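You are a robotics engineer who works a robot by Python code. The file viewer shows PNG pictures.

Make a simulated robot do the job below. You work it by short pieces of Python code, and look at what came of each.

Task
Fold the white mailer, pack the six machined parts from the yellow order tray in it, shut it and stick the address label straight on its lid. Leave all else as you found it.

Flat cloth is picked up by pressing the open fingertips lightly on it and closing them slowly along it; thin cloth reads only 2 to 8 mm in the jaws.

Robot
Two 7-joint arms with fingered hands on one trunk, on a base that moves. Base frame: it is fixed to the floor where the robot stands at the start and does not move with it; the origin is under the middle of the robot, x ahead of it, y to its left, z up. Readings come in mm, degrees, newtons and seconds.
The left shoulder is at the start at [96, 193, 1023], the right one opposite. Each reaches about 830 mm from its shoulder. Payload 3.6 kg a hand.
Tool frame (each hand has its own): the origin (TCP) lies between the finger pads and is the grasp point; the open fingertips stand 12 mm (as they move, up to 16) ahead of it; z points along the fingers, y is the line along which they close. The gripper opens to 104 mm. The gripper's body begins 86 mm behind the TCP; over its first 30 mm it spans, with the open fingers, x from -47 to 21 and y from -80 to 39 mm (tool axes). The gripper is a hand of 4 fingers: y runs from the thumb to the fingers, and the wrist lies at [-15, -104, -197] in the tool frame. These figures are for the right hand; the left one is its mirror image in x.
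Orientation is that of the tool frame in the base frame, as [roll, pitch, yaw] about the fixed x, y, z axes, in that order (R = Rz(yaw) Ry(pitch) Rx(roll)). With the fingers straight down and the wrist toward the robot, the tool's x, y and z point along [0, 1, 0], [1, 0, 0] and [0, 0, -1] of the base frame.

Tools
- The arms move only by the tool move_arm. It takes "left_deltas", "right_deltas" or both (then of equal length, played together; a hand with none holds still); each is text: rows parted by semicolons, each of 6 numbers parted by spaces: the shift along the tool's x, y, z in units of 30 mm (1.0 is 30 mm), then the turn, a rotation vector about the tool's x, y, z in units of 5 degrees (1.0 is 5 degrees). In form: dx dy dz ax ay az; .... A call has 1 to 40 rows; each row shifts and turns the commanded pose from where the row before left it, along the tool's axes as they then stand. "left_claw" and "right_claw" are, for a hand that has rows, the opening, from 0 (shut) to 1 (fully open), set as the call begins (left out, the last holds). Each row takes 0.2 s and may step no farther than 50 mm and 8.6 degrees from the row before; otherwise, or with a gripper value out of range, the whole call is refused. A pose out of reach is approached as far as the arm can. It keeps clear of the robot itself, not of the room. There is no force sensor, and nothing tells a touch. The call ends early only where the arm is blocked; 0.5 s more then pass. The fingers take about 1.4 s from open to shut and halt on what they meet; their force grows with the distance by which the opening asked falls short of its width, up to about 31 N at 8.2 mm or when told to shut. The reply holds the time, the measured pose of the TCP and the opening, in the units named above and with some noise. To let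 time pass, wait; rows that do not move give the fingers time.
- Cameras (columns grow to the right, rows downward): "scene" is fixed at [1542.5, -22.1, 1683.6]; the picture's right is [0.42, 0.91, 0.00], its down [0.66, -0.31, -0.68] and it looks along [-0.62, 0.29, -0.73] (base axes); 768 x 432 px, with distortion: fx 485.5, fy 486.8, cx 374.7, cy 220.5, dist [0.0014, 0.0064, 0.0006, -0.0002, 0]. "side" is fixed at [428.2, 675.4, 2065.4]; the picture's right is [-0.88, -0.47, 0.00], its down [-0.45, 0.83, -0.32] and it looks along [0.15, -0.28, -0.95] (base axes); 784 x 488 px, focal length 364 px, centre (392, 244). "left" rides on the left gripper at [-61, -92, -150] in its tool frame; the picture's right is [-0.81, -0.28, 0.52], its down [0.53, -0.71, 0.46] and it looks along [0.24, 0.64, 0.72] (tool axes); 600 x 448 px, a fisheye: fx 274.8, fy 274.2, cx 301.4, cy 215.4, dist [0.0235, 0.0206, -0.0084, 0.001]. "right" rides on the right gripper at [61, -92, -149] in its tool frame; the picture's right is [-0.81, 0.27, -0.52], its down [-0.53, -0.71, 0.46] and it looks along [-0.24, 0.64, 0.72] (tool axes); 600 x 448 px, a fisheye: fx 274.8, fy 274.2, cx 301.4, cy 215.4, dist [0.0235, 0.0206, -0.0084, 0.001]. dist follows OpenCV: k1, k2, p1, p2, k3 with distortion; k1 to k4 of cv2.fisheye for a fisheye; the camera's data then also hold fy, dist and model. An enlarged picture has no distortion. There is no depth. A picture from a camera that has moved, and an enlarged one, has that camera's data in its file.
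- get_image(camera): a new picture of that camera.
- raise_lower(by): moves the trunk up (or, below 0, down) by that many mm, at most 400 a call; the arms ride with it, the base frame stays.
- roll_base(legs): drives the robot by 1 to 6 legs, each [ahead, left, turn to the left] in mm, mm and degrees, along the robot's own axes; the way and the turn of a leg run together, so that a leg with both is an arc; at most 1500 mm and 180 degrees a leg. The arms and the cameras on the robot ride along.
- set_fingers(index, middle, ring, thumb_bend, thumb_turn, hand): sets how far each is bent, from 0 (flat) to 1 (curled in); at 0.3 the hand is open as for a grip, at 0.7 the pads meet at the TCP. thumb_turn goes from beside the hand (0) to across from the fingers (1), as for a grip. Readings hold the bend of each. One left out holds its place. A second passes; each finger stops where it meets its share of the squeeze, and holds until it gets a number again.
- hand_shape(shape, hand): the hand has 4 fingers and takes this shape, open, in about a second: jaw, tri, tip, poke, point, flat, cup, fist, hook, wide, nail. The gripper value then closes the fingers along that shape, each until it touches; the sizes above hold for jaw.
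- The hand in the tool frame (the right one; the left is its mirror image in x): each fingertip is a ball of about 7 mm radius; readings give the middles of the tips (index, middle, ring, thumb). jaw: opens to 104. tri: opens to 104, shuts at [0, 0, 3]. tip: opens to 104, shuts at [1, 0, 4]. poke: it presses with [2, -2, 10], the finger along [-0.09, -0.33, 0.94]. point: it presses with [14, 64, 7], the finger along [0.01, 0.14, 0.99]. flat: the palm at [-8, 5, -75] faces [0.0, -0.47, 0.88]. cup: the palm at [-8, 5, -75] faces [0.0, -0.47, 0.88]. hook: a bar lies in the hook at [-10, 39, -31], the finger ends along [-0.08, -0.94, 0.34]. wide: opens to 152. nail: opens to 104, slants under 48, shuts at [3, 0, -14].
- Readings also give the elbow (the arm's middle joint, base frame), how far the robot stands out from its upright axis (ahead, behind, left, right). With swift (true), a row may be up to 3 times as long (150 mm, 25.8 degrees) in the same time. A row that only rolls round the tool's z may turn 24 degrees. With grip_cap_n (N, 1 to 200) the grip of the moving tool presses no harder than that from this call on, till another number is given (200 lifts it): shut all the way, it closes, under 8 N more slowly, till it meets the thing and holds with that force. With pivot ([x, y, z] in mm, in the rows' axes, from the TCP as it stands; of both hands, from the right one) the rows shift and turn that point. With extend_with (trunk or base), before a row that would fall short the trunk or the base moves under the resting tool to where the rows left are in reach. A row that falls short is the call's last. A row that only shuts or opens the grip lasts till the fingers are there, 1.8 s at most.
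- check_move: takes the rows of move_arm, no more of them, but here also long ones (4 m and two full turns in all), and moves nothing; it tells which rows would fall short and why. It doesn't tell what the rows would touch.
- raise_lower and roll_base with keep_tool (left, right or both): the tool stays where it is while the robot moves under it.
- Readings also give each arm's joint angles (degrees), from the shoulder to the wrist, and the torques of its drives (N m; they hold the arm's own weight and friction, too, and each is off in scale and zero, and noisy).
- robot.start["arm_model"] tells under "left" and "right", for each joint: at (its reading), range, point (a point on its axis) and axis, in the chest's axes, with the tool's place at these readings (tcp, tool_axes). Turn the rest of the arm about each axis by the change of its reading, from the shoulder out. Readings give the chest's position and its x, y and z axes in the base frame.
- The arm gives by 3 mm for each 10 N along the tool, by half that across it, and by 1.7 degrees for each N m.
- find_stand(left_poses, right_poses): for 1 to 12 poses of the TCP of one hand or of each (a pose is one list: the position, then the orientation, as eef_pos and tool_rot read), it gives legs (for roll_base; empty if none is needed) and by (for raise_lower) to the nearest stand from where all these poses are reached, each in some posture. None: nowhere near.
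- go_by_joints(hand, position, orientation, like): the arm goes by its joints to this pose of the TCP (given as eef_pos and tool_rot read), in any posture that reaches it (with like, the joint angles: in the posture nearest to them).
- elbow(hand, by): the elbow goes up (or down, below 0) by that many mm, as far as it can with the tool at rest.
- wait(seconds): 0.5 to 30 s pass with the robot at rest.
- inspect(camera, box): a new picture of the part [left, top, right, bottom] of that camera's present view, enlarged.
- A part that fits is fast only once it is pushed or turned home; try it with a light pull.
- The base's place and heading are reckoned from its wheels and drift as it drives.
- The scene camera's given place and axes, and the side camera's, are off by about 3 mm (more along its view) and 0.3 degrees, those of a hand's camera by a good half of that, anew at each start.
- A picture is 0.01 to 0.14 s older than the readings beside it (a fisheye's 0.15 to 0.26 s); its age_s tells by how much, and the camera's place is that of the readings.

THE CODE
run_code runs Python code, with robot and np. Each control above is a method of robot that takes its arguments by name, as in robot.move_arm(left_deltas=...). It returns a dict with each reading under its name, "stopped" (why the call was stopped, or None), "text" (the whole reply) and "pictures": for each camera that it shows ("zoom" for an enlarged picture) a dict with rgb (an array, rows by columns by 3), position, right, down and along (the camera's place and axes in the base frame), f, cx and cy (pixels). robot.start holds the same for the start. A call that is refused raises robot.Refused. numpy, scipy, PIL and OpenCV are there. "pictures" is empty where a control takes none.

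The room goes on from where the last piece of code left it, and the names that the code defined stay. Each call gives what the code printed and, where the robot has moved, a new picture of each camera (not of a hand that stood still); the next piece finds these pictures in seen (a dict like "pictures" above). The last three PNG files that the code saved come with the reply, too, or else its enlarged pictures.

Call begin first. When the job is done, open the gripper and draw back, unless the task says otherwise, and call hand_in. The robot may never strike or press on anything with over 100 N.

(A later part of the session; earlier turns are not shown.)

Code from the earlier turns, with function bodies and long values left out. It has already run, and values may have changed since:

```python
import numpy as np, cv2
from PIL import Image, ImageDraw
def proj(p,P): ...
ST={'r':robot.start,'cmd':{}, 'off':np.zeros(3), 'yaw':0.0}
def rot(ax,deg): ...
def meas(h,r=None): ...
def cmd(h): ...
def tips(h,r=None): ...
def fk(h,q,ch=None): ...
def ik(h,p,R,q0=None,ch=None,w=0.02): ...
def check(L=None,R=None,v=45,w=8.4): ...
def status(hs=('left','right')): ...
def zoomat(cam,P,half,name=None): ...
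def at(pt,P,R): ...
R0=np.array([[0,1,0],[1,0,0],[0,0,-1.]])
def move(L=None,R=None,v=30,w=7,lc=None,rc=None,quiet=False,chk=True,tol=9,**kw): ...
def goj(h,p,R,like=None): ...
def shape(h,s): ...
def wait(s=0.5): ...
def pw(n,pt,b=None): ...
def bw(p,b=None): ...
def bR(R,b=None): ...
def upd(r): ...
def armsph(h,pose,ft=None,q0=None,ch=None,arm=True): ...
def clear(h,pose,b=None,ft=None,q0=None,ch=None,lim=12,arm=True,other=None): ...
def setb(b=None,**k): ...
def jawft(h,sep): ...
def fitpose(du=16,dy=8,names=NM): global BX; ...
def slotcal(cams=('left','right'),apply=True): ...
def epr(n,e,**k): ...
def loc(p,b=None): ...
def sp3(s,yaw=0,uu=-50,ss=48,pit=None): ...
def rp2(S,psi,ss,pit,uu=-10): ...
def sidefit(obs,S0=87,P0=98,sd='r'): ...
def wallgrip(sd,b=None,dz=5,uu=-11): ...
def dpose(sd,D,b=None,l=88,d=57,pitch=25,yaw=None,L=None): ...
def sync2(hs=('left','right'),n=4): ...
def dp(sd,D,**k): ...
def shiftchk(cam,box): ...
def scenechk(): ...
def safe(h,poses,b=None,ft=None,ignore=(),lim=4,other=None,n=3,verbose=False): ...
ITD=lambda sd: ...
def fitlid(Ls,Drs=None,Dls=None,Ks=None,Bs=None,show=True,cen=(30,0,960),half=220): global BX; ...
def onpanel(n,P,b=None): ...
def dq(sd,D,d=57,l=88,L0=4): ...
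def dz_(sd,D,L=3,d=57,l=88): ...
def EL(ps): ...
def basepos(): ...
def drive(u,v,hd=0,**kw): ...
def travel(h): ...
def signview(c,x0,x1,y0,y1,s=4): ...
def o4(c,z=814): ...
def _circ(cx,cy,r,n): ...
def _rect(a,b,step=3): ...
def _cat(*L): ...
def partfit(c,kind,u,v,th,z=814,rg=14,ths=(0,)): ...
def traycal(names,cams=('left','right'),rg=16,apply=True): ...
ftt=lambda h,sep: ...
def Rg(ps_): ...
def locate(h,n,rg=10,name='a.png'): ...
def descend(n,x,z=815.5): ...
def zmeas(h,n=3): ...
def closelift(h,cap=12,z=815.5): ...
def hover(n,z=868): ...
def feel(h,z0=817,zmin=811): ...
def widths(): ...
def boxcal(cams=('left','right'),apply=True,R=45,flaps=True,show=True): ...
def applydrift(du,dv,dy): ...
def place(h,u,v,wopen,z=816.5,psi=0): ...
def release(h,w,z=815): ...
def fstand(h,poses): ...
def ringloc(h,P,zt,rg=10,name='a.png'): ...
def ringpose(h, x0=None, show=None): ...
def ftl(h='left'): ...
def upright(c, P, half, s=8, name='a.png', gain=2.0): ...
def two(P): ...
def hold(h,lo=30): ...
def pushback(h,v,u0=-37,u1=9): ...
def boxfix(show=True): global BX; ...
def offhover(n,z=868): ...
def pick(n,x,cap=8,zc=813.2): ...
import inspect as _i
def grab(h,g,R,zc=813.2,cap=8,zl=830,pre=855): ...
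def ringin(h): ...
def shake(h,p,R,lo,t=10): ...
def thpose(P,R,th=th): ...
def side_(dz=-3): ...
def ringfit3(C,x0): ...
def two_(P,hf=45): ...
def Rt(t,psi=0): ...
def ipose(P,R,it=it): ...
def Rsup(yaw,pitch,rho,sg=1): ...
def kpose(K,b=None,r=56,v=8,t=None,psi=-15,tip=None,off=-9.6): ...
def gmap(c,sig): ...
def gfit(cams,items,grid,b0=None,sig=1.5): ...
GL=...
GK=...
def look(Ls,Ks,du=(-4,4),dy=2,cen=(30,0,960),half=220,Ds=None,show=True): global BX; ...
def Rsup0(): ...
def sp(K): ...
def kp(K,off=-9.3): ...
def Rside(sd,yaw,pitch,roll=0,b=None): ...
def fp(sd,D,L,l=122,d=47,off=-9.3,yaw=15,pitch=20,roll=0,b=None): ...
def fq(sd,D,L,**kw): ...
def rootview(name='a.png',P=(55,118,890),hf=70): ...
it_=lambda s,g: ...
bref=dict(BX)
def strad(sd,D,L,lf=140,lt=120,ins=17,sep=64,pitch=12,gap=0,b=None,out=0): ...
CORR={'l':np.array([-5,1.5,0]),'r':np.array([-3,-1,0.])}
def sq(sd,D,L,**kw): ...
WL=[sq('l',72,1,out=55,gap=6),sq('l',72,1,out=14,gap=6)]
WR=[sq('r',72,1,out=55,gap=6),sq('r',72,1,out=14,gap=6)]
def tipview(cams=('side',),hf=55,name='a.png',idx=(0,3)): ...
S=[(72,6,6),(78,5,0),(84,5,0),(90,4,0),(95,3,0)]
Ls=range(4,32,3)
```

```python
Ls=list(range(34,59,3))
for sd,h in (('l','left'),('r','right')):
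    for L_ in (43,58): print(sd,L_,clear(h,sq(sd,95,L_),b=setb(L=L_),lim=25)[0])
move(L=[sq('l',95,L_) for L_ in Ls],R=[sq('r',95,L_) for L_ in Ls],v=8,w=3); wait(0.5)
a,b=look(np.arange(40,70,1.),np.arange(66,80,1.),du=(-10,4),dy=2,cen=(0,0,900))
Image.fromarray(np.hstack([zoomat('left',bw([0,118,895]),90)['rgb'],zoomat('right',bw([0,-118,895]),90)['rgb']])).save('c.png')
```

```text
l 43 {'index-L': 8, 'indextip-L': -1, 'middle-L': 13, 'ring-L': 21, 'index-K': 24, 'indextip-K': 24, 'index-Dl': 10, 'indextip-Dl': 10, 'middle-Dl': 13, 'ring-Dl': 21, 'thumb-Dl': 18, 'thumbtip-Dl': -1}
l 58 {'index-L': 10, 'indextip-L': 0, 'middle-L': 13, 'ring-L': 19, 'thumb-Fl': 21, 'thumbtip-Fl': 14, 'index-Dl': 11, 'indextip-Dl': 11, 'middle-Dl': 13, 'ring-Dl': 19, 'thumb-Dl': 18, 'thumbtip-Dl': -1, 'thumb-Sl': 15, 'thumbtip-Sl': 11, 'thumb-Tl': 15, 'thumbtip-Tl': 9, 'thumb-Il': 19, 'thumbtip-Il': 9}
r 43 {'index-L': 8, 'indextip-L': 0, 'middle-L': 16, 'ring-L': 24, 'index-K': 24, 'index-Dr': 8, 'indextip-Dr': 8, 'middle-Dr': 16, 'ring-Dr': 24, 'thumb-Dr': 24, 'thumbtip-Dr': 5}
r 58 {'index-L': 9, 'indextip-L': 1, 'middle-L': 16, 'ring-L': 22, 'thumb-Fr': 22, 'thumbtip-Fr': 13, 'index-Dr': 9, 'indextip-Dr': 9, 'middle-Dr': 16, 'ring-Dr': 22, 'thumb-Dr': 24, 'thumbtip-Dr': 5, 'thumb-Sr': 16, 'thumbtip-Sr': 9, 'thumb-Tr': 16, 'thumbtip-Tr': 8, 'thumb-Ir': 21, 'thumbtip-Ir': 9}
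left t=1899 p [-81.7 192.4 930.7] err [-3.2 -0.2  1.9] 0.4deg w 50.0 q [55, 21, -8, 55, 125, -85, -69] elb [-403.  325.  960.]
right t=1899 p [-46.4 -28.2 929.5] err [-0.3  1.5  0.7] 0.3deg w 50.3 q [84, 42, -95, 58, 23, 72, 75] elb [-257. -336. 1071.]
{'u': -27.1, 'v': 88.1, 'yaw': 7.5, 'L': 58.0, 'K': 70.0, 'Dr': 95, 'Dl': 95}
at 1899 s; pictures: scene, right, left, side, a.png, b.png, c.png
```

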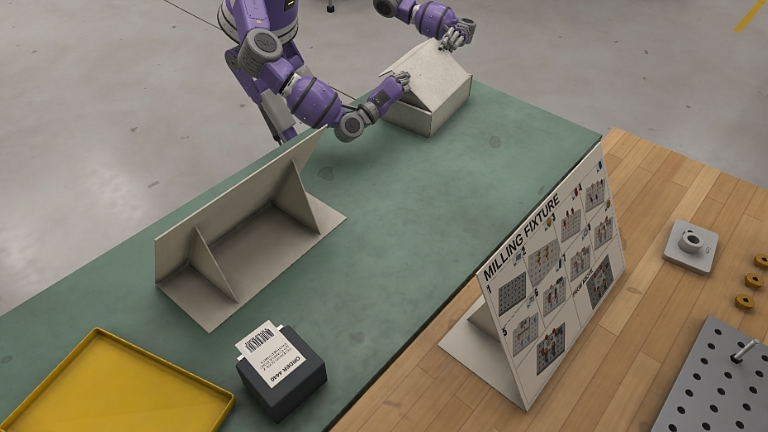

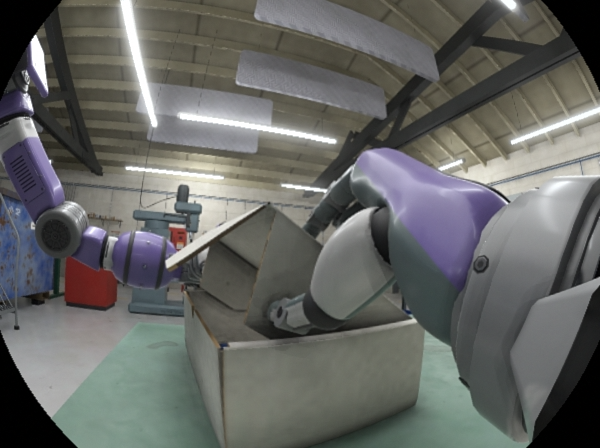

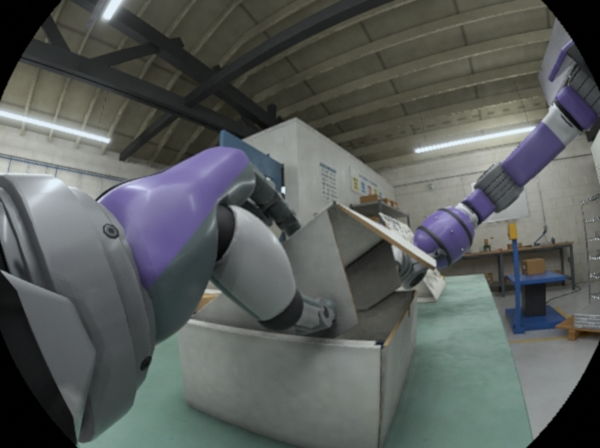

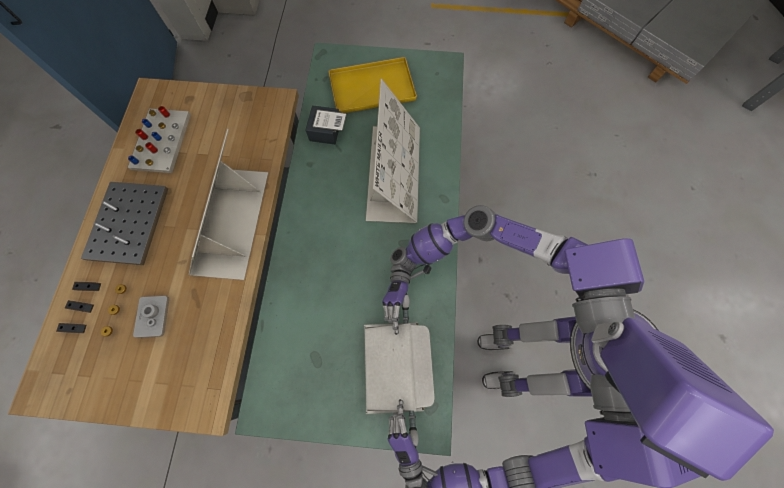

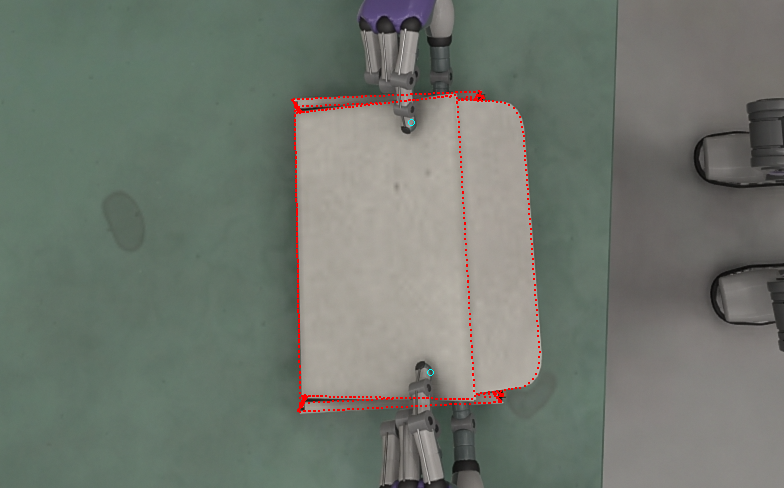

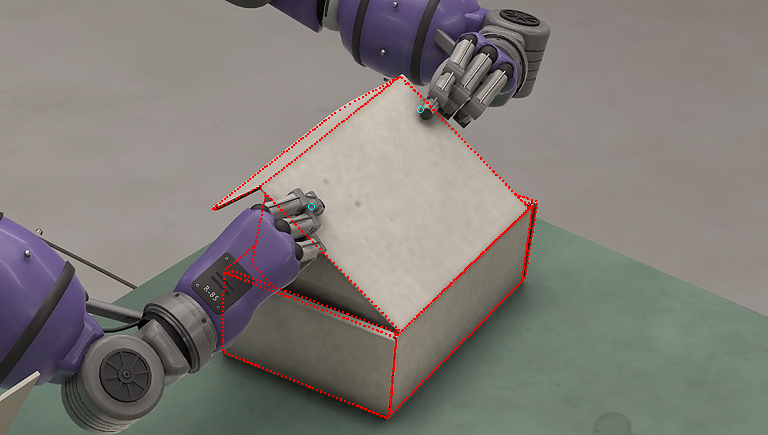

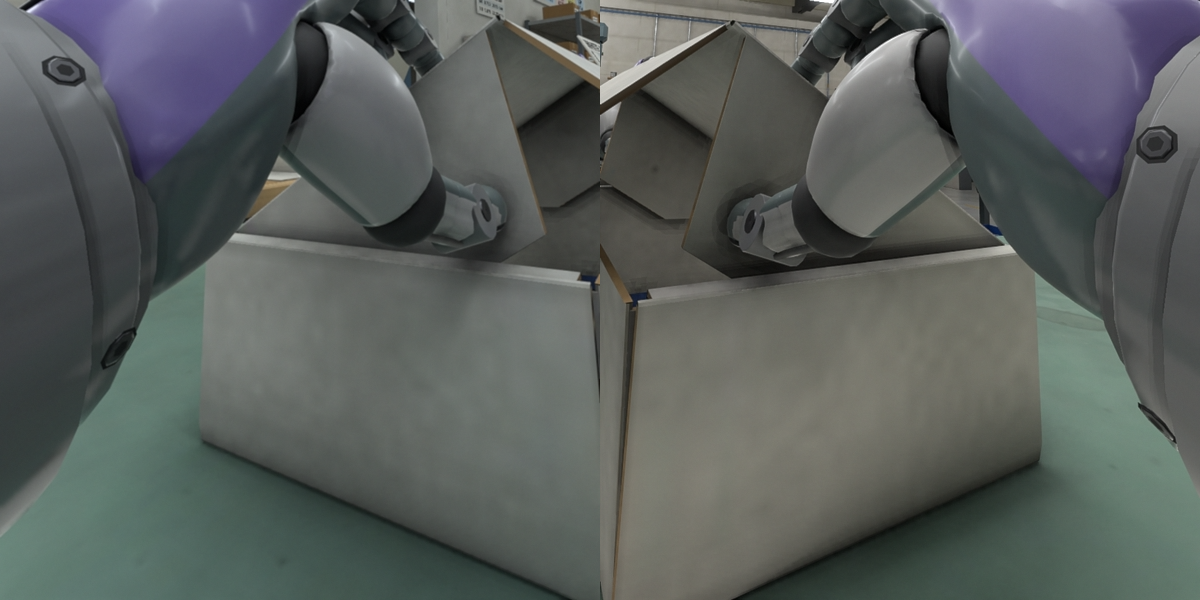

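```python
BX=setb(u=-27.7,v=88,yaw=7.8,L=58,K=72,Dl=90,Dr=90); bref=dict(BX)
ftl_=np.array(ST['r']['left_fingertips']); ixl=ftl_[0]
def wedge(K,L,r=47,v=62,sep=72,b=None,gap=0,psi=0,tg=0):
    b=setb(b or bref,L=L,K=K); PT=pw('K',(329.2+r,v,-9.4-tg),b); ls=np.arange(90,163,.25)
    l=ls[np.argmin([abs(np.linalg.norm(pw('L',(164.2+x,v,-9.4-gap),b)-PT)-sep) for x in ls])]; PF=pw('L',(164.2+l,v,-9.4-gap),b)
    y=(PF-PT)/np.linalg.norm(PF-PT); x=bR(np.eye(3),b)[:,1]; R=np.c_[x,y,np.cross(x,y)]; R=rot(y,psi)@R
    return ((PF+PT)/2-R[:,2]*3.5,R),b,l
ftw=np.array([[0,36,3.5],[-8,-3.3,-47],[-24.8,-7.3,-54.8],[0,-36,3.3]])
for yaw,pitch,vv in ((-10,35,88),(-20,35,88),(-10,50,85),(-20,50,80),(0,45,90),(-30,45,75)):
    bs=at(ixl,bw([93.6,vv,866]),Rside('l',yaw,pitch)); r,q,e=clear('left',bs,lim=14); print(yaw,pitch,vv,r,q.round(),round(e,2))
bs=at(ixl,bw([93.6,88,866]),Rside('l',-20,35))
for psi in (0,15,-15):
  for K,L_ in ((72,58),(105,58),(104,68)):
    ps,b_,l=wedge(K,L_,psi=psi); r,q,e=clear('right',ps,b=b_,ft=ftw,lim=14,other=armsph('left',cmd('left') if K==72 else bs)); print(psi,K,L_,'l',l,r,q.round(),round(e,2))
```

```text
-10 35 88 {'index-B': 10, 'indextip-B': 3, 'middle-B': -6, 'middletip-B': 9, 'ring-B': 7, 'index-L': 11, 'indextip-L': 11, 'middle-L': 0, 'middletip-L': 9, 'thumb-L': 9, 'middle-Bl': -6, 'middletip-Bl': 4, 'ring-Bl': 6, 'thumb-Bl': 6, 'thumbtip-Bl': 12, 'middle-Dl': 1, 'middletip-Dl': 8, 'thumb-Dl': -5, 'thumbtip-Dl': 4, 'middle-Sl': -7, 'middletip-Sl': -3, 'ring-Sl': 2, 'ringtip-Sl': 12, 'thumb-Sl': 2, 'middle-Tl': -7, 'middletip-Tl': -3, 'ring-Tl': 8, 'ringtip-Tl': 13, 'thumb-Tl': 0, 'thumbtip-Tl': 11, 'middle-Il': -4, 'middletip-Il': 4, 'ring-Il': 9, 'thumb-Il': 0, 'thumbtip-Il': 10} [ 65.  21. -22.  58.  82. -58.   6.] 0.03
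-20 35 88 {'index-B': 12, 'indextip-B': 3, 'middle-B': -3, 'middletip-B': 6, 'ring-B': 8, 'index-L': 13, 'indextip-L': 11, 'middle-L': 3, 'middletip-L': 11, 'thumb-L': 7, 'middle-Bl': -3, 'middletip-Bl': 6, 'ring-Bl': 8, 'thumb-Bl': 6, 'thumbtip-Bl': 7, 'middle-Dl': 3, 'middletip-Dl': 11, 'thumb-Dl': -6, 'thumbtip-Dl': -2, 'middle-Sl': -8, 'middletip-Sl': 1, 'ring-Sl': 3, 'thumb-Sl': 2, 'thumbtip-Sl': 9, 'middle-Tl': -8, 'middletip-Tl': 1, 'ring-Tl': 9, 'thumb-Tl': -2, 'thumbtip-Tl': 3, 'middle-Il': -3, 'middletip-Il': 6, 'ring-Il': 11, 'thumb-Il': -2, 'thumbtip-Il': 3} [ 75.  20. -29.  44.  88. -65.  -1.] 0.02
-10 50 85 {'index-B': 10, 'indextip-B': 3, 'middle-B': -1, 'middletip-B': 13, 'ring-B': 1, 'index-L': 10, 'indextip-L': 10, 'middle-L': -7, 'middletip-L': 0, 'ring-L': 8, 'thumb-L': -6, 'middle-Bl': 3, 'middletip-Bl': 10, 'ring-Bl': 1, 'ringtip-Bl': 12, 'middle-Dl': -7, 'middletip-Dl': 0, 'ring-Dl': 8, 'thumb-Dl': -6, 'thumbtip-Dl': 12, 'middle-Sl': 4, 'middletip-Sl': 6, 'ring-Sl': -4, 'ringtip-Sl': 6, 'middle-Tl': -1, 'middletip-Tl': 5, 'ring-Tl': -4, 'ringtip-Tl': 6, 'thumb-Tl': 11, 'middle-Il': -1, 'middletip-Il': 5, 'ring-Il': 3, 'ringtip-Il': 12, 'thumb-Il': 11} [ 63.  16. -15.  70.  54. -66.  16.] 0.03
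-20 50 80 {'index-B': 11, 'indextip-B': 3, 'middle-B': 2, 'middletip-B': 12, 'ring-B': -3, 'ringtip-B': 14, 'index-L': 12, 'indextip-L': 11, 'middle-L': -3, 'middletip-L': 2, 'ring-L': 4, 'ringtip-L': 12, 'thumb-L': -6, 'middle-Bl': 8, 'middletip-Bl': 13, 'ring-Bl': -2, 'ringtip-Bl': 12, 'middle-Dl': -2, 'middletip-Dl': 2, 'ring-Dl': 4, 'ringtip-Dl': 12, 'thumb-Dl': -3, 'thumbtip-Dl': 13, 'middle-Sl': 9, 'middletip-Sl': 11, 'ring-Sl': -8, 'ringtip-Sl': 6, 'middle-Tl': 4, 'middletip-Tl': 8, 'ring-Tl': -6, 'ringtip-Tl': 6, 'thumb-Tl': 14, 'middle-Il': 4, 'middletip-Il': 8, 'ring-Il': -1, 'ringtip-Il': 10, 'thumb-Il': 14} [ 70.  18. -23.  62.  60. -69.  15.] 0.03
0 45 90 {'index-B': 8, 'indextip-B': 3, 'middle-B': -5, 'ring-B': 6, 'index-L': 9, 'indextip-L': 9, 'middle-L': -2, 'middletip-L': 4, 'thumb-L': 1, 'middle-Bl': -3, 'middletip-Bl': 5, 'ring-Bl': 5, 'ringtip-Bl': 13, 'thumb-Bl': 11, 'middle-Dl': -3, 'middletip-Dl': 4, 'ring-Dl': 13, 'thumb-Dl': -8, 'thumbtip-Dl': 11, 'middle-Sl': -4, 'middletip-Sl': -1, 'ring-Sl': 1, 'ringtip-Sl': 8, 'thumb-Sl': 7, 'middle-Tl': -7, 'middletip-Tl': -1, 'ring-Tl': 3, 'ringtip-Tl': 8, 'thumb-Tl': 3, 'middle-Il': -7, 'middletip-Il': 2, 'ring-Il': 8, 'thumb-Il': 3} [ 56.  13.  -7.  74.  53. -62.  13.] 0.03
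-30 45 75 {'index-B': 13, 'indextip-B': 3, 'middle-B': 2, 'middletip-B': 10, 'ring-B': -1, 'ringtip-B': 8, 'index-L': 14, 'indextip-L': 11, 'middle-L': 0, 'middletip-L': 6, 'ring-L': 3, 'ringtip-L': 11, 'thumb-L': -4, 'thumbtip-L': 9, 'middle-Bl': 10, 'middletip-Bl': 13, 'ring-Bl': -1, 'ringtip-Bl': 10, 'middle-Dl': 2, 'middletip-Dl': 6, 'ring-Dl': 3, 'ringtip-Dl': 11, 'thumb-Dl': -3, 'thumbtip-Dl': 12, 'middle-Sl': 11, 'middletip-Sl': 12, 'ring-Sl': -5, 'ringtip-Sl': 4, 'middle-Tl': 5, 'middletip-Tl': 9, 'ring-Tl': -5, 'ringtip-Tl': 4, 'middle-Il': 5, 'middletip-Il': 9, 'ring-Il': -1, 'ringtip-Il': 8} [ 80.  18. -33.  46.  75. -70.   8.] 0.02
0 72 58 l 137.75 {'indextip-L': 2, 'thumbtip-K': 2} [ 123.    8. -112.  110.   40.  -84.  115.] 0.03
0 105 58 l 118.25 {'indextip-L': 2, 'middle-L': 0, 'middletip-L': 5, 'ring-L': 3, 'ringtip-L': 12, 'middle-K': 0, 'middletip-K': 5, 'ring-K': 3, 'ringtip-K': 12, 'thumbtip-K': 2} [ 104.   12. -101.  109.   18.  -94.  102.] 0.03
0 104 68 l 119.0 {'thumbtip-F': 6, 'indextip-L': 2, 'middle-L': 0, 'middletip-L': 5, 'ring-L': 4, 'ringtip-L': 13, 'middle-K': 0, 'middletip-K': 5, 'ring-K': 4, 'ringtip-K': 13, 'thumbtip-K': 2} [ 73.  12. -81. 109. -19. -94.  80.] 0.03
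15 72 58 l 137.75 {'indextip-L': 2, 'middle-L': 12, 'ring-L': 13, 'middle-K': 12, 'ring-K': 13, 'thumbtip-K': 2} [107.  22. -99. 117.  24. -80. 109.] 0.03
15 105 58 l 118.25 {'indextip-L': 2, 'middle-L': -2, 'middletip-L': 1, 'ring-L': -5, 'ringtip-L': 4, 'middle-K': -2, 'middletip-K': 1, 'ring-K': -5, 'ringtip-K': 4, 'thumbtip-K': 2} [ 92.  23. -89. 115.   7. -81.  99.] 0.03
15 104 68 l 119.0 {'thumbtip-F': 6, 'indextip-L': 2, 'middle-L': -2, 'middletip-L': 2, 'ring-L': -4, 'ringtip-L': 5, 'middle-K': -2, 'middletip-K': 2, 'ring-K': -4, 'ringtip-K': 5, 'thumbtip-K': 2} [ 66.  21. -75. 115. -19. -77.  84.] 0.03
-15 72 58 l 137.75 {'indextip-L': 2, 'thumbtip-K': 2} [ 123.   -1. -112.  101.   47.  -95.  106.] 0.05
-15 105 58 l 118.25 {'indextip-L': 2, 'middle-L': 0, 'middletip-L': 6, 'ring-L': 8, 'middle-K': 0, 'middletip-K': 6, 'ring-K': 8, 'thumbtip-K': 2} [ 115.   -1. -111.   99.   33. -100.  105.] 0.03
-15 104 68 l 119.0 {'thumbtip-F': 6, 'indextip-L': 2, 'middle-L': 1, 'middletip-L': 6, 'ring-L': 9, 'middle-K': 1, 'middletip-K': 6, 'ring-K': 9, 'thumbtip-K': 2} [  71.    2.  -79.   99.  -26. -105.   68.] 0.04
at 1899 s; pictures: none, as the robot has not moved
```

```python
fjl=jawft('left',94); fjr=jawft('right',72)
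for psi,t,vv in ((-45,0,85),(-55,0,85),(-55,10,85),(-65,0,85),(-45,10,75),(-35,0,85)):
    Rb=bR(rot('z',psi)@rot('y',-t)@R0); bs=at(fjl[0],bw([93.6,vv,862]),Rb); r,q,e=clear('left',bs,ft=fjl,lim=16); print(psi,t,vv,r,q.round(),round(e,2))
Rb=bR(rot('z',-55)@R0); bs=at(fjl[0],bw([93.6,85,862]),Rb)
for psi in (0,8):
  for K,L_ in ((72,58),(105,58),(104,68)):
    ps,b_,l=wedge(K,L_,psi=psi,v=55); r,q,e=clear('right',ps,b=b_,ft=fjr,lim=14,other=armsph('left',cmd('left')) if K==72 else armsph('left',bs,ft=fjl)); print(psi,K,L_,'l',l,r,q.round(),round(e,2))
```

```text
-45 0 85 {'index-B': 1, 'indextip-B': 2, 'middletip-B': 14, 'index-L': 2, 'indextip-L': 8, 'thumb-Sl': 15, 'thumb-Tl': 15} [ 73.  21. -31.  68.  54. -71. -28.] 0.02
-55 0 85 {'index-B': 1, 'indextip-B': 2, 'index-L': 2, 'indextip-L': 8} [ 79.  21. -36.  58.  65. -70. -42.] 0.01
-55 10 85 {'index-B': -1, 'indextip-B': 1, 'index-L': 0, 'indextip-L': 7} [ 72.  23. -30.  61.  71. -64. -49.] 0.01
-65 0 85 {'index-B': 1, 'indextip-B': 2, 'index-L': 2, 'indextip-L': 8} [ 85.  18. -40.  44.  74. -72. -58.] 0.01
-45 10 75 {'index-B': -1, 'indextip-B': 1, 'middle-B': 16, 'middletip-B': 15, 'index-L': 0, 'indextip-L': 7, 'thumb-L': 10, 'thumb-Bl': 11, 'thumbtip-Bl': 12, 'thumb-Dl': 10, 'thumb-Sl': 5, 'thumbtip-Sl': 8, 'thumb-Tl': 5, 'thumb-Il': 12, 'thumbtip-Il': 15} [ 65.  20. -24.  73.  56. -63. -33.] 0.02
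-35 0 85 {'index-B': 1, 'indextip-B': 2, 'middletip-B': 12, 'index-L': 2, 'indextip-L': 8, 'thumb-L': 6, 'thumb-Bl': 10, 'thumbtip-Bl': 10, 'thumb-Dl': 6, 'thumb-Sl': 3, 'thumbtip-Sl': 6, 'thumb-Tl': 3, 'thumbtip-Tl': 10, 'thumb-Il': 10, 'thumbtip-Il': 13} [ 68.  18. -27.  75.  42. -72. -15.] 0.02
0 72 58 l 137.75 {'index-L': 11, 'indextip-L': 1, 'middletip-L': 0, 'ringtip-L': 3, 'thumbtip-K': 1} [ 123.   10. -112.  111.   39.  -85.  114.] 0.03
0 105 58 l 118.25 {'index-L': 10, 'indextip-L': 1, 'middle-L': 14, 'middletip-L': 0, 'ringtip-L': 3, 'thumb-K': 10, 'thumbtip-K': 1} [ 104.   13. -100.  110.   18.  -94.  102.] 0.03
0 104 68 l 119.0 {'thumbtip-F': 5, 'index-L': 10, 'indextip-L': 1, 'middle-L': 14, 'middletip-L': 0, 'ringtip-L': 3, 'thumb-K': 10, 'thumbtip-K': 1} [ 70.  13. -78. 110. -21. -93.  77.] 0.03
8 72 58 l 137.75 {'index-L': 12, 'indextip-L': 1, 'middle-L': 13, 'middletip-L': -1, 'ringtip-L': 0, 'thumbtip-K': 1} [ 114.   18. -105.  115.   30.  -83.  111.] 0.03
8 105 58 l 118.25 {'index-L': 10, 'indextip-L': 1, 'middle-L': 13, 'middletip-L': -1, 'ringtip-L': 0, 'thumb-K': 10, 'thumbtip-K': 1} [ 97.  19. -94. 113.  11. -88. 100.] 0.03
8 104 68 l 119.0 {'thumbtip-F': 5, 'index-L': 10, 'indextip-L': 1, 'middle-L': 13, 'middletip-L': -1, 'ringtip-L': 0, 'thumb-K': 10, 'thumbtip-K': 1} [ 67.  18. -75. 114. -20. -84.  80.] 0.03
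at 1899 s; pictures: none, as the robot has not moved
```

```python
bw0=dict(bref); bref=setb(u=-28.1,v=88.1,yaw=8.0)
move(L=[sq('l',95,58,out=6)],R=[sq('r',95,58,out=6)],v=2,quiet=True); wait(0.5)
p,R=cmd('right'); o=rot('z',8)
WR=[(p+o@[3,-15,6],R),(p+o@[5,-60,20],R),(bw([-30,-235,1010]),Rside('r',10,35))]
safe('right',WR,lim=4,ignore=('indextip-L','thumbtip-Dr')); move(R=WR,v=12,w=5); bref=bw0
shape('right','jaw'); move(R=[cmd('right')]*3,rc=58/104,quiet=True); wait(0.6); print(ST['r']['right_fingertips'])
a,b=look(np.arange(40,70,1.),np.arange(66,80,1.),du=(-4,4),dy=2,cen=(0,0,900))
w0=wedge(72,58,v=50)[0]; WR=[(bw([-60,-120,1040]),bR(rot('y',-15)@R0)),(w0[0]+[0,0,50],w0[1])]
print(check(R=WR))
```

```text
right t=1906 p [ -25.4 -150.5 1010.1] err [ 0.1 -1.6  0.1] 0.4deg w 50.4 q [140, 76, -138, 108, 2, 7, 146] elb [-357. -462. 1220.]
[[5.9, 35.9, 3.6], [-11.0, 36.3, 4.4], [-27.0, 37.6, -0.4], [0.3, -36.7, 2.9]]
{'u': -27.7, 'v': 88.0, 'yaw': 7.8, 'L': 58.0, 'K': 70.0, 'Dr': 90, 'Dl': 90}
right hand would fall short: row 1, 2, 3, 4, 5, 6, 7 (row 1: joint 3 at its end (1 is at the shoulder); short by 8.0 mm and 4.0 degrees; another posture of the arm reaches the last pose; with extend_with the robot looks for a place from which the rows are in reach)
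right fingertips at the last pose, as now bent (base frame): [[305.0, 681.0, 1013.0], [314.0, 667.0, 1013.0], [323.0, 654.0, 1017.0], [248.0, 638.0, 996.0]]
at 1909 s; pictures: scene, right, left, side, a.png, b.png
```

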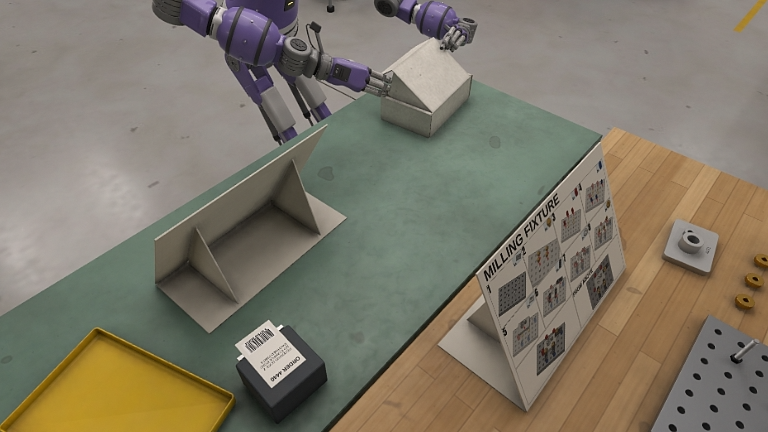

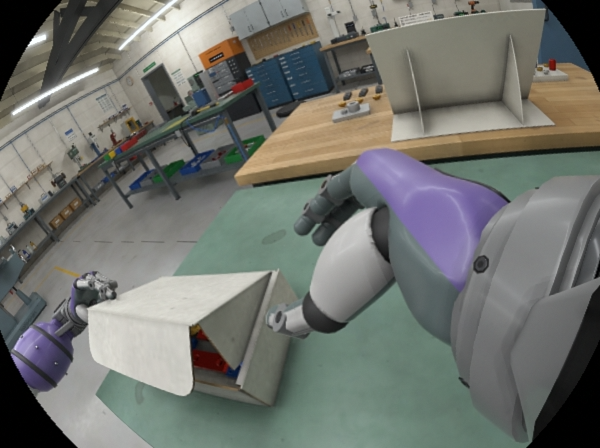

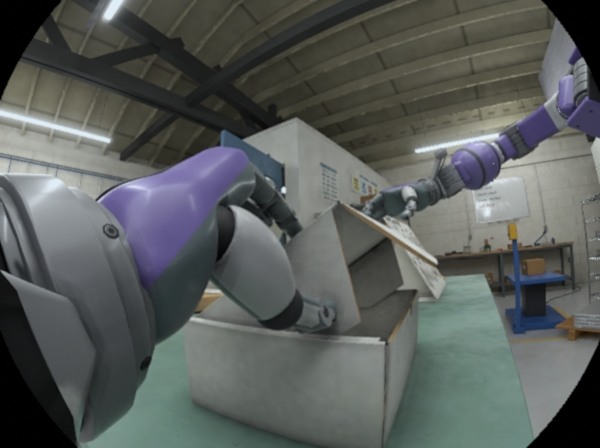

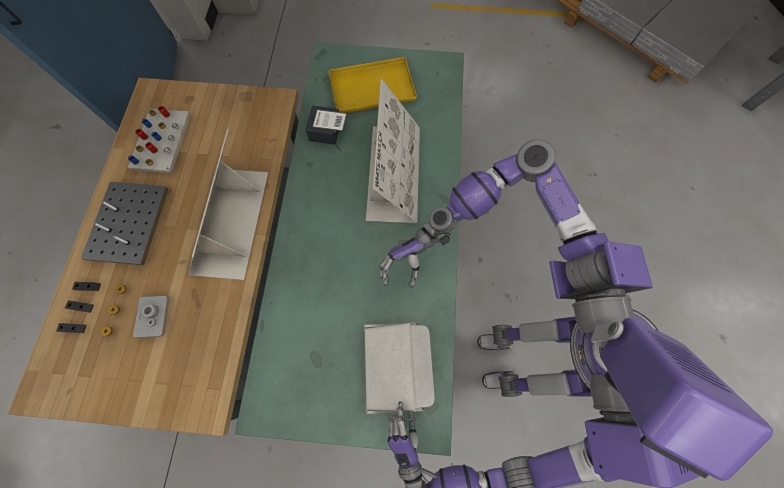

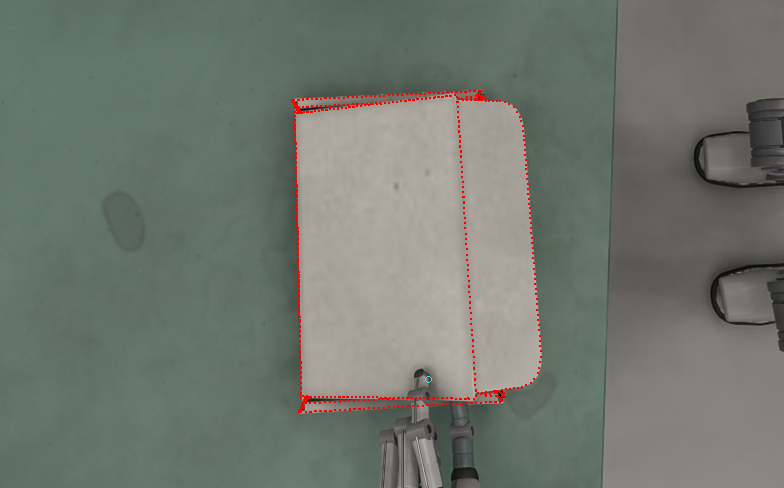

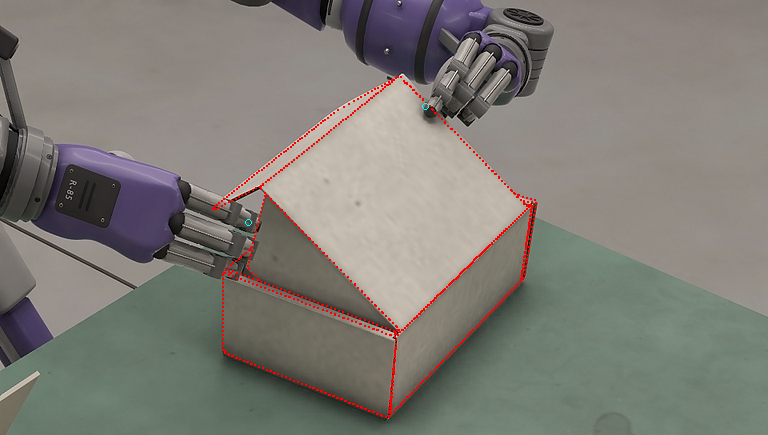

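```python
r=upd(robot.elbow(hand='right',by=-150)); sync2(n=2) if False else None; status(); print(r['stopped'])
print(check(R=WR))
```

```text
left t=1910 p [-80.7 196.2 929.7] err [-1.5 -2.4  0.9] 0.4deg w 50.2 q [56, 22, -9, 53, 127, -85, -70] elb [-403.  330.  963.]
right t=1910 p [ -26.5 -148.6 1011.2] err [-1.   0.3  1.2] 0.4deg w 57.8 q [132, 77, -128, 108, -19, 8, 166] elb [-362. -467. 1208.]
None
right hand would fall short: row 1, 2, 3, 4, 5, 6, 7 (row 1: joint 3, 7 at its end (1 is at the shoulder); short by 7.0 mm and 3.0 degrees; another posture of the arm reaches the last pose; with extend_with the robot looks for a place from which the rows are in reach)
right fingertips at the last pose, as now bent (base frame): [[305.0, 681.0, 1013.0], [314.0, 667.0, 1013.0], [323.0, 654.0, 1017.0], [248.0, 638.0, 996.0]]
at 1910 s; pictures: scene, side
```

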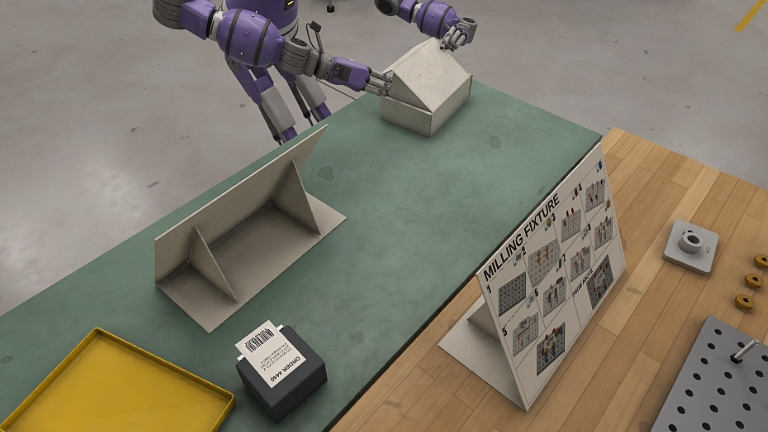

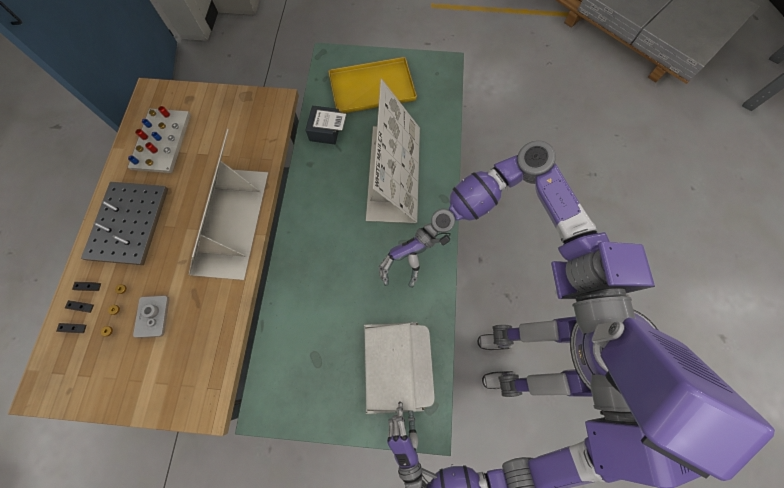

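```python
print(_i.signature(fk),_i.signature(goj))
q0=np.array(ST['r']['right_joint angles'],float)
tgt=(bw([-20,-170,1070]),bR(rot('y',-20)@R0))
q1,e=ik('right',tgt[0],tgt[1],q0=np.array([100,45,-85,115,30,-75,85.]))[:2]; print(q1,e)
for s in np.linspace(0,1,9):
    o_=fk('right',q0+(q1-q0)*s); print(round(s,2),loc(o_[0]).round(),clear('right',(o_[0],o_[1]),q0=q0+(q1-q0)*s,lim=70)[0])
```

```text
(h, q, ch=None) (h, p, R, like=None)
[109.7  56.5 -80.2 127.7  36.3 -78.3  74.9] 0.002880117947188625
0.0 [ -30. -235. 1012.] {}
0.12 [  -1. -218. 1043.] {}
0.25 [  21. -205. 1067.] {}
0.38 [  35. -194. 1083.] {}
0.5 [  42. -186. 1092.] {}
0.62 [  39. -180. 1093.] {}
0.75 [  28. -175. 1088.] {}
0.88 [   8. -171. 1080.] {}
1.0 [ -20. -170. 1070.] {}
at 1910 s; pictures: none, as the robot has not moved
```

```python
goj('right',tgt[0],tgt[1],like=[float(x) for x in q1]); status()
upd(robot.elbow(hand='right',by=-60)); status()
w0=wedge(70,58,v=50,gap=10,tg=10)[0]; WR=[(w0[0]+rot('z',8)@[0,-60,70],w0[1]),(w0[0]+[0,0,25],w0[1]),w0]
safe('right',WR,lim=5,b=setb(K=70),other=armsph('left',meas('left'))); print(check(R=WR))
move(R=WR,v=12,w=4); wait(0.5)
def tv(h,cams=('left','scene','side'),hf=75,name='a.png',idx=(0,1,3),P=None):
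    ims=[]; PP=tips(h)[list(idx)]
    for cn in cams:
        c=zoomat(cn,PP.mean(0) if P is None else P,hf); I=Image.fromarray(c['rgb']); D=ImageDraw.Draw(I)
        for Q in PP:
            x,y=proj(c,Q[None])[0]; r=7*c['f']/np.linalg.norm(Q-c['position']); D.ellipse([x-r,y-r,x+r,y+r],outline=(0,255,255))
        for n,p0,p1,k in GL[:2]+GK+[('L',(329,-116),(329,116),8),('F',(-164.8,-123),(-164.8,123),8),('B',(164.2,-123),(164.2,123),8)]:
            for a_,b_ in proj(c,pw(n,np.array(p0+(-1.3,),float)+np.outer(np.linspace(0,1,25),np.array(p1+(0,))-np.array(p0+(0,))))): D.ellipse([a_-1,b_-1,a_+1,b_+1],fill=(255,0,0))
        ims.append(np.array(I.resize((int(I.width*450/I.height),450))))
    Image.fromarray(np.hstack(ims)).save(name)
tv('right')
```

```text
right t=1912 p [ -23.9  -81.8 1069.2] err [ 0.5  1.3 -0.8] 0.3deg w 57.8 q [106, 56, -76, 128, 36, -80, 73] elb [-269. -394. 1178.]
left t=1912 p [-81.1 196.2 929.4] err [-1.9 -2.4  0.6] 0.4deg w 50.2 q [56, 22, -10, 53, 127, -85, -70] elb [-404.  334.  965.]
right t=1912 p [ -23.9  -81.8 1069.2] err [ 0.5  1.3 -0.8] 0.3deg w 57.8 q [106, 56, -76, 128, 36, -80, 73] elb [-269. -394. 1178.]
left t=1914 p [-81.9 197.7 928.3] err [-2.7 -0.9 -0.5] 0.3deg w 50.0 q [56, 22, -10, 54, 127, -85, -70] elb [-403.  333.  965.]
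right t=1914 p [ -24.1  -81.7 1069. ] err [ 0.3  1.4 -1. ] 0.4deg w 57.8 q [89, 52, -55, 128, 32, -86, 63] elb [-264. -379. 1122.]
every row is in reach
right fingertips at the last pose, as now bent (base frame): [[297.0, 676.0, 979.0], [306.0, 661.0, 979.0], [314.0, 647.0, 982.0], [243.0, 633.0, 954.0]]
right t=1919 p [-109.2  127.4  969.7] err [-0.3  0.1 -0.1] 0.5deg w 57.8 q [86, 13, -79, 117, 5, -105, 81] elb [-221. -188. 1052.]
at 1920 s; pictures: scene, right, side, a.png
```

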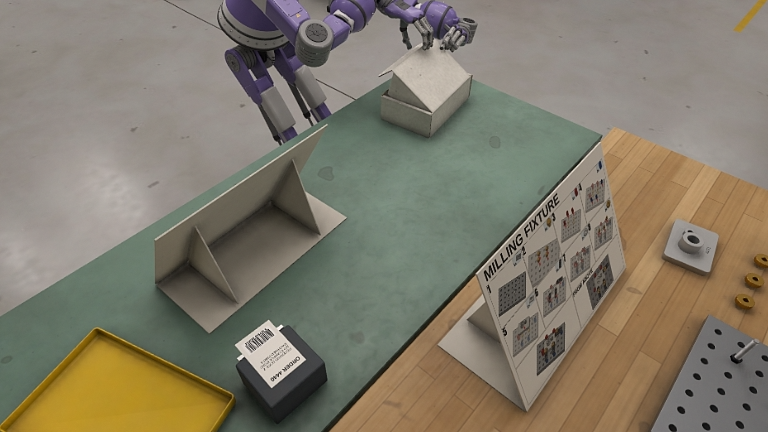

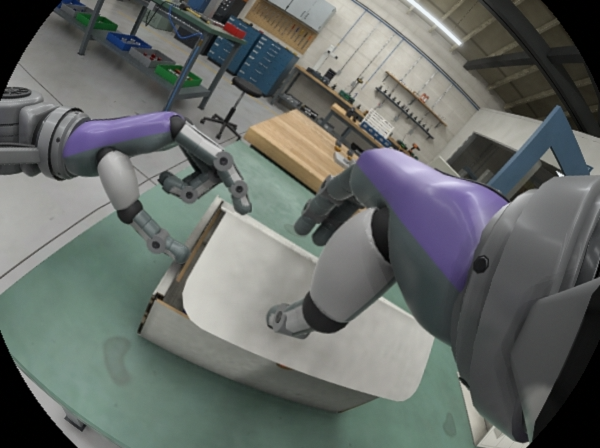

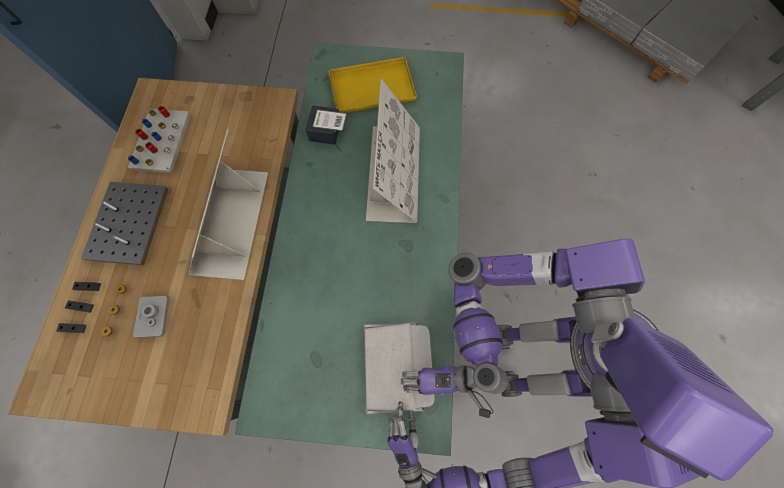

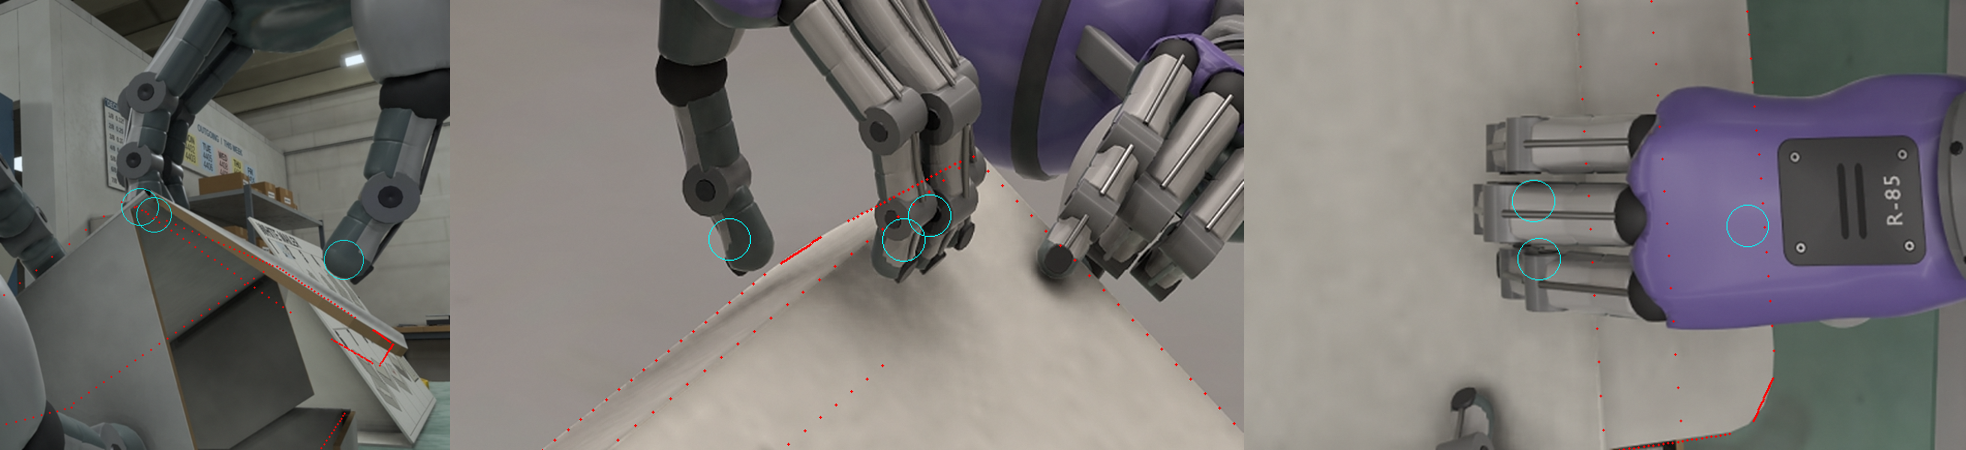

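```python
CR=rot('z',8)@np.array([-3.5,-1,1.])
def wq(K,L,**kw):
    (p,R),b_,l=wedge(K,L,v=50,**kw); return p+CR,R
move(R=[wq(70,58,gap=0.5,tg=1)],v=3,w=1.5)
p,R=cmd('left'); o=rot('z',8)
WL=[(p+o@[3,15,6],R),(p+o@[5,60,20],R),(bw([0,245,1000]),Rside('l',5,35))]
safe('left',WL,lim=4,ignore=('indextip-L','thumbtip-Dl'),other=armsph('right',meas('right'))); move(L=WL,v=12,w=5)
shape('left','jaw'); move(L=[cmd('left')]*3,lc=80/104,quiet=True); wait(0.6); fjl=np.array(ST['r']['left_fingertips']); print(fjl)
a,b=look(np.arange(40,70,1.),np.arange(66,84,1.),du=(-4,4),dy=2,cen=(0,0,900))
Rb=bR(rot('z',-48)@rot('y',5)@R0); bs=at(fjl[0],bw([93.6+12,85,862]),Rb)
WL=[(bs[0]+o@[0,25,110],Rb),(bs[0]+o@[0,5,45],Rb),bs]; print(check(L=WL)); safe('left',WL,lim=5,other=armsph('right',meas('right')))
```

```text
right t=1921 p [-103.2  126.2  959.7] err [ 1.5 -0.7  0.4] 0.2deg w 57.8 q [85, 13, -75, 113, 12, -103, 78] elb [-224. -185. 1052.]
left t=1925 p [ -62.9  329.7 1000. ] err [-2. -1.  0.] 0.6deg w 50.0 q [53, 58, -21, 91, 102, -48, 21] elb [-492.  468. 1062.]
[[ -6.2  47.2   4.2]
 [ 10.1  47.5   4. ]
 [ 26.5  47.6  -0.1]
 [  0.3 -47.7   3.3]]
{'u': -27.7, 'v': 88.0, 'yaw': 7.8, 'L': 57.0, 'K': 71.0, 'Dr': 90, 'Dl': 90}
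every row is in reach
left fingertips at the last pose, as now bent (base frame): [[402.0, 778.0, 862.0], [406.0, 794.0, 862.0], [412.0, 809.0, 866.0], [312.0, 808.0, 872.0]]
at 1929 s; pictures: scene, right, left, side, a.png, b.png
```

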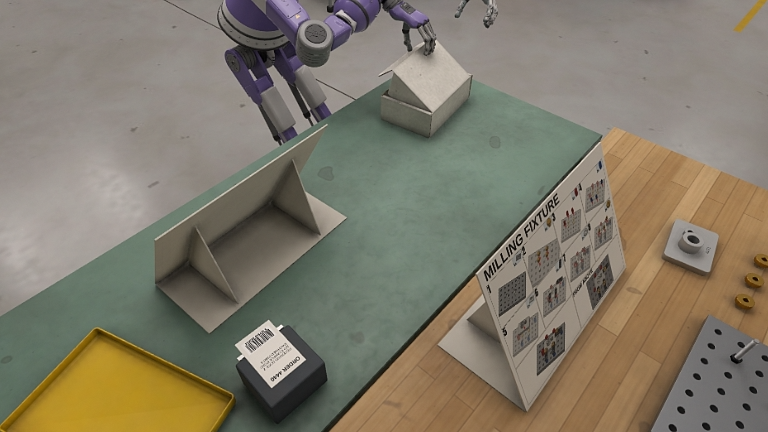

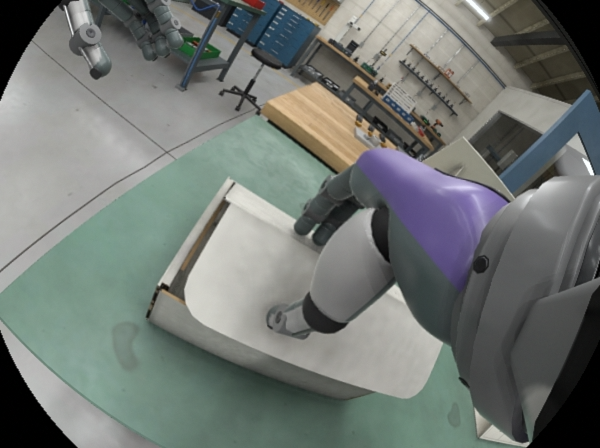

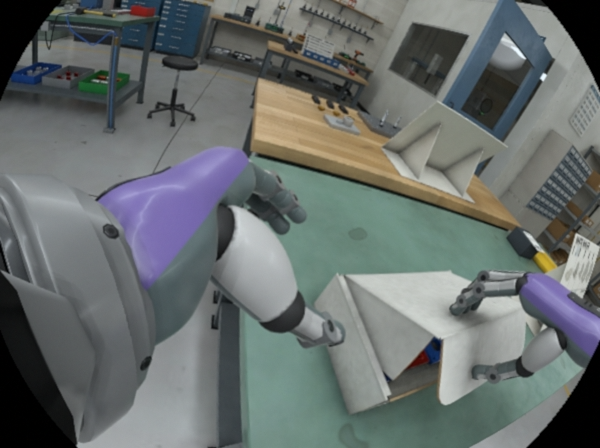

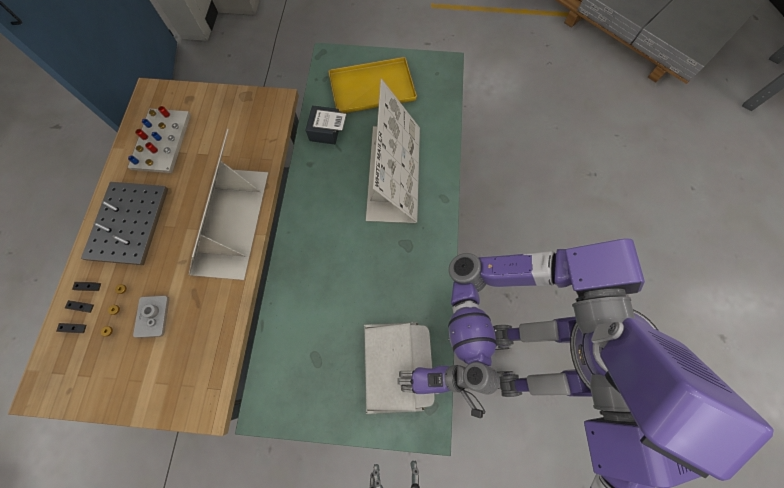

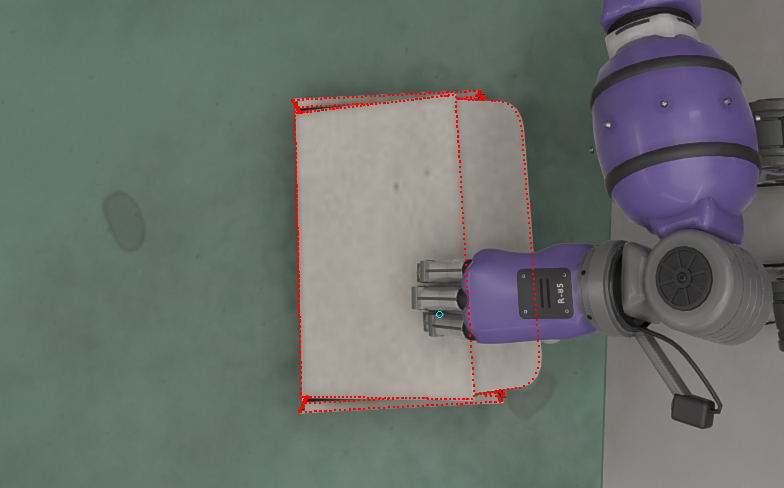

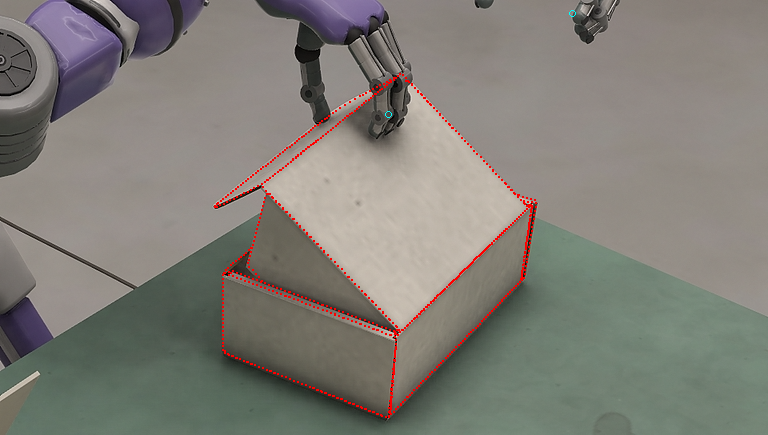

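```python
bs=at(fjl[0],bw([93.6+5,85,862]),Rb); WL=[(bs[0]+o@[5,25,110],Rb),(bs[0]+o@[5,5,45],Rb),bs]
move(L=WL,v=14,w=5); wait(0.5); tv('left',cams=('scene','side'),hf=50,idx=(0,),name='a.png'); print(loc(tips('left')[0]))
```

```text
left t=1934 p [ 24.6 220.7 869.3] err [-2.2  0.2 -1. ] 0.2deg w 80.7 q [85, 26, -54, 61, 70, -65, -26] elb [-314.  348. 1072.]
[ 96.5  85.4 861. ]
at 1934 s; pictures: scene, right, left, side, a.png
```

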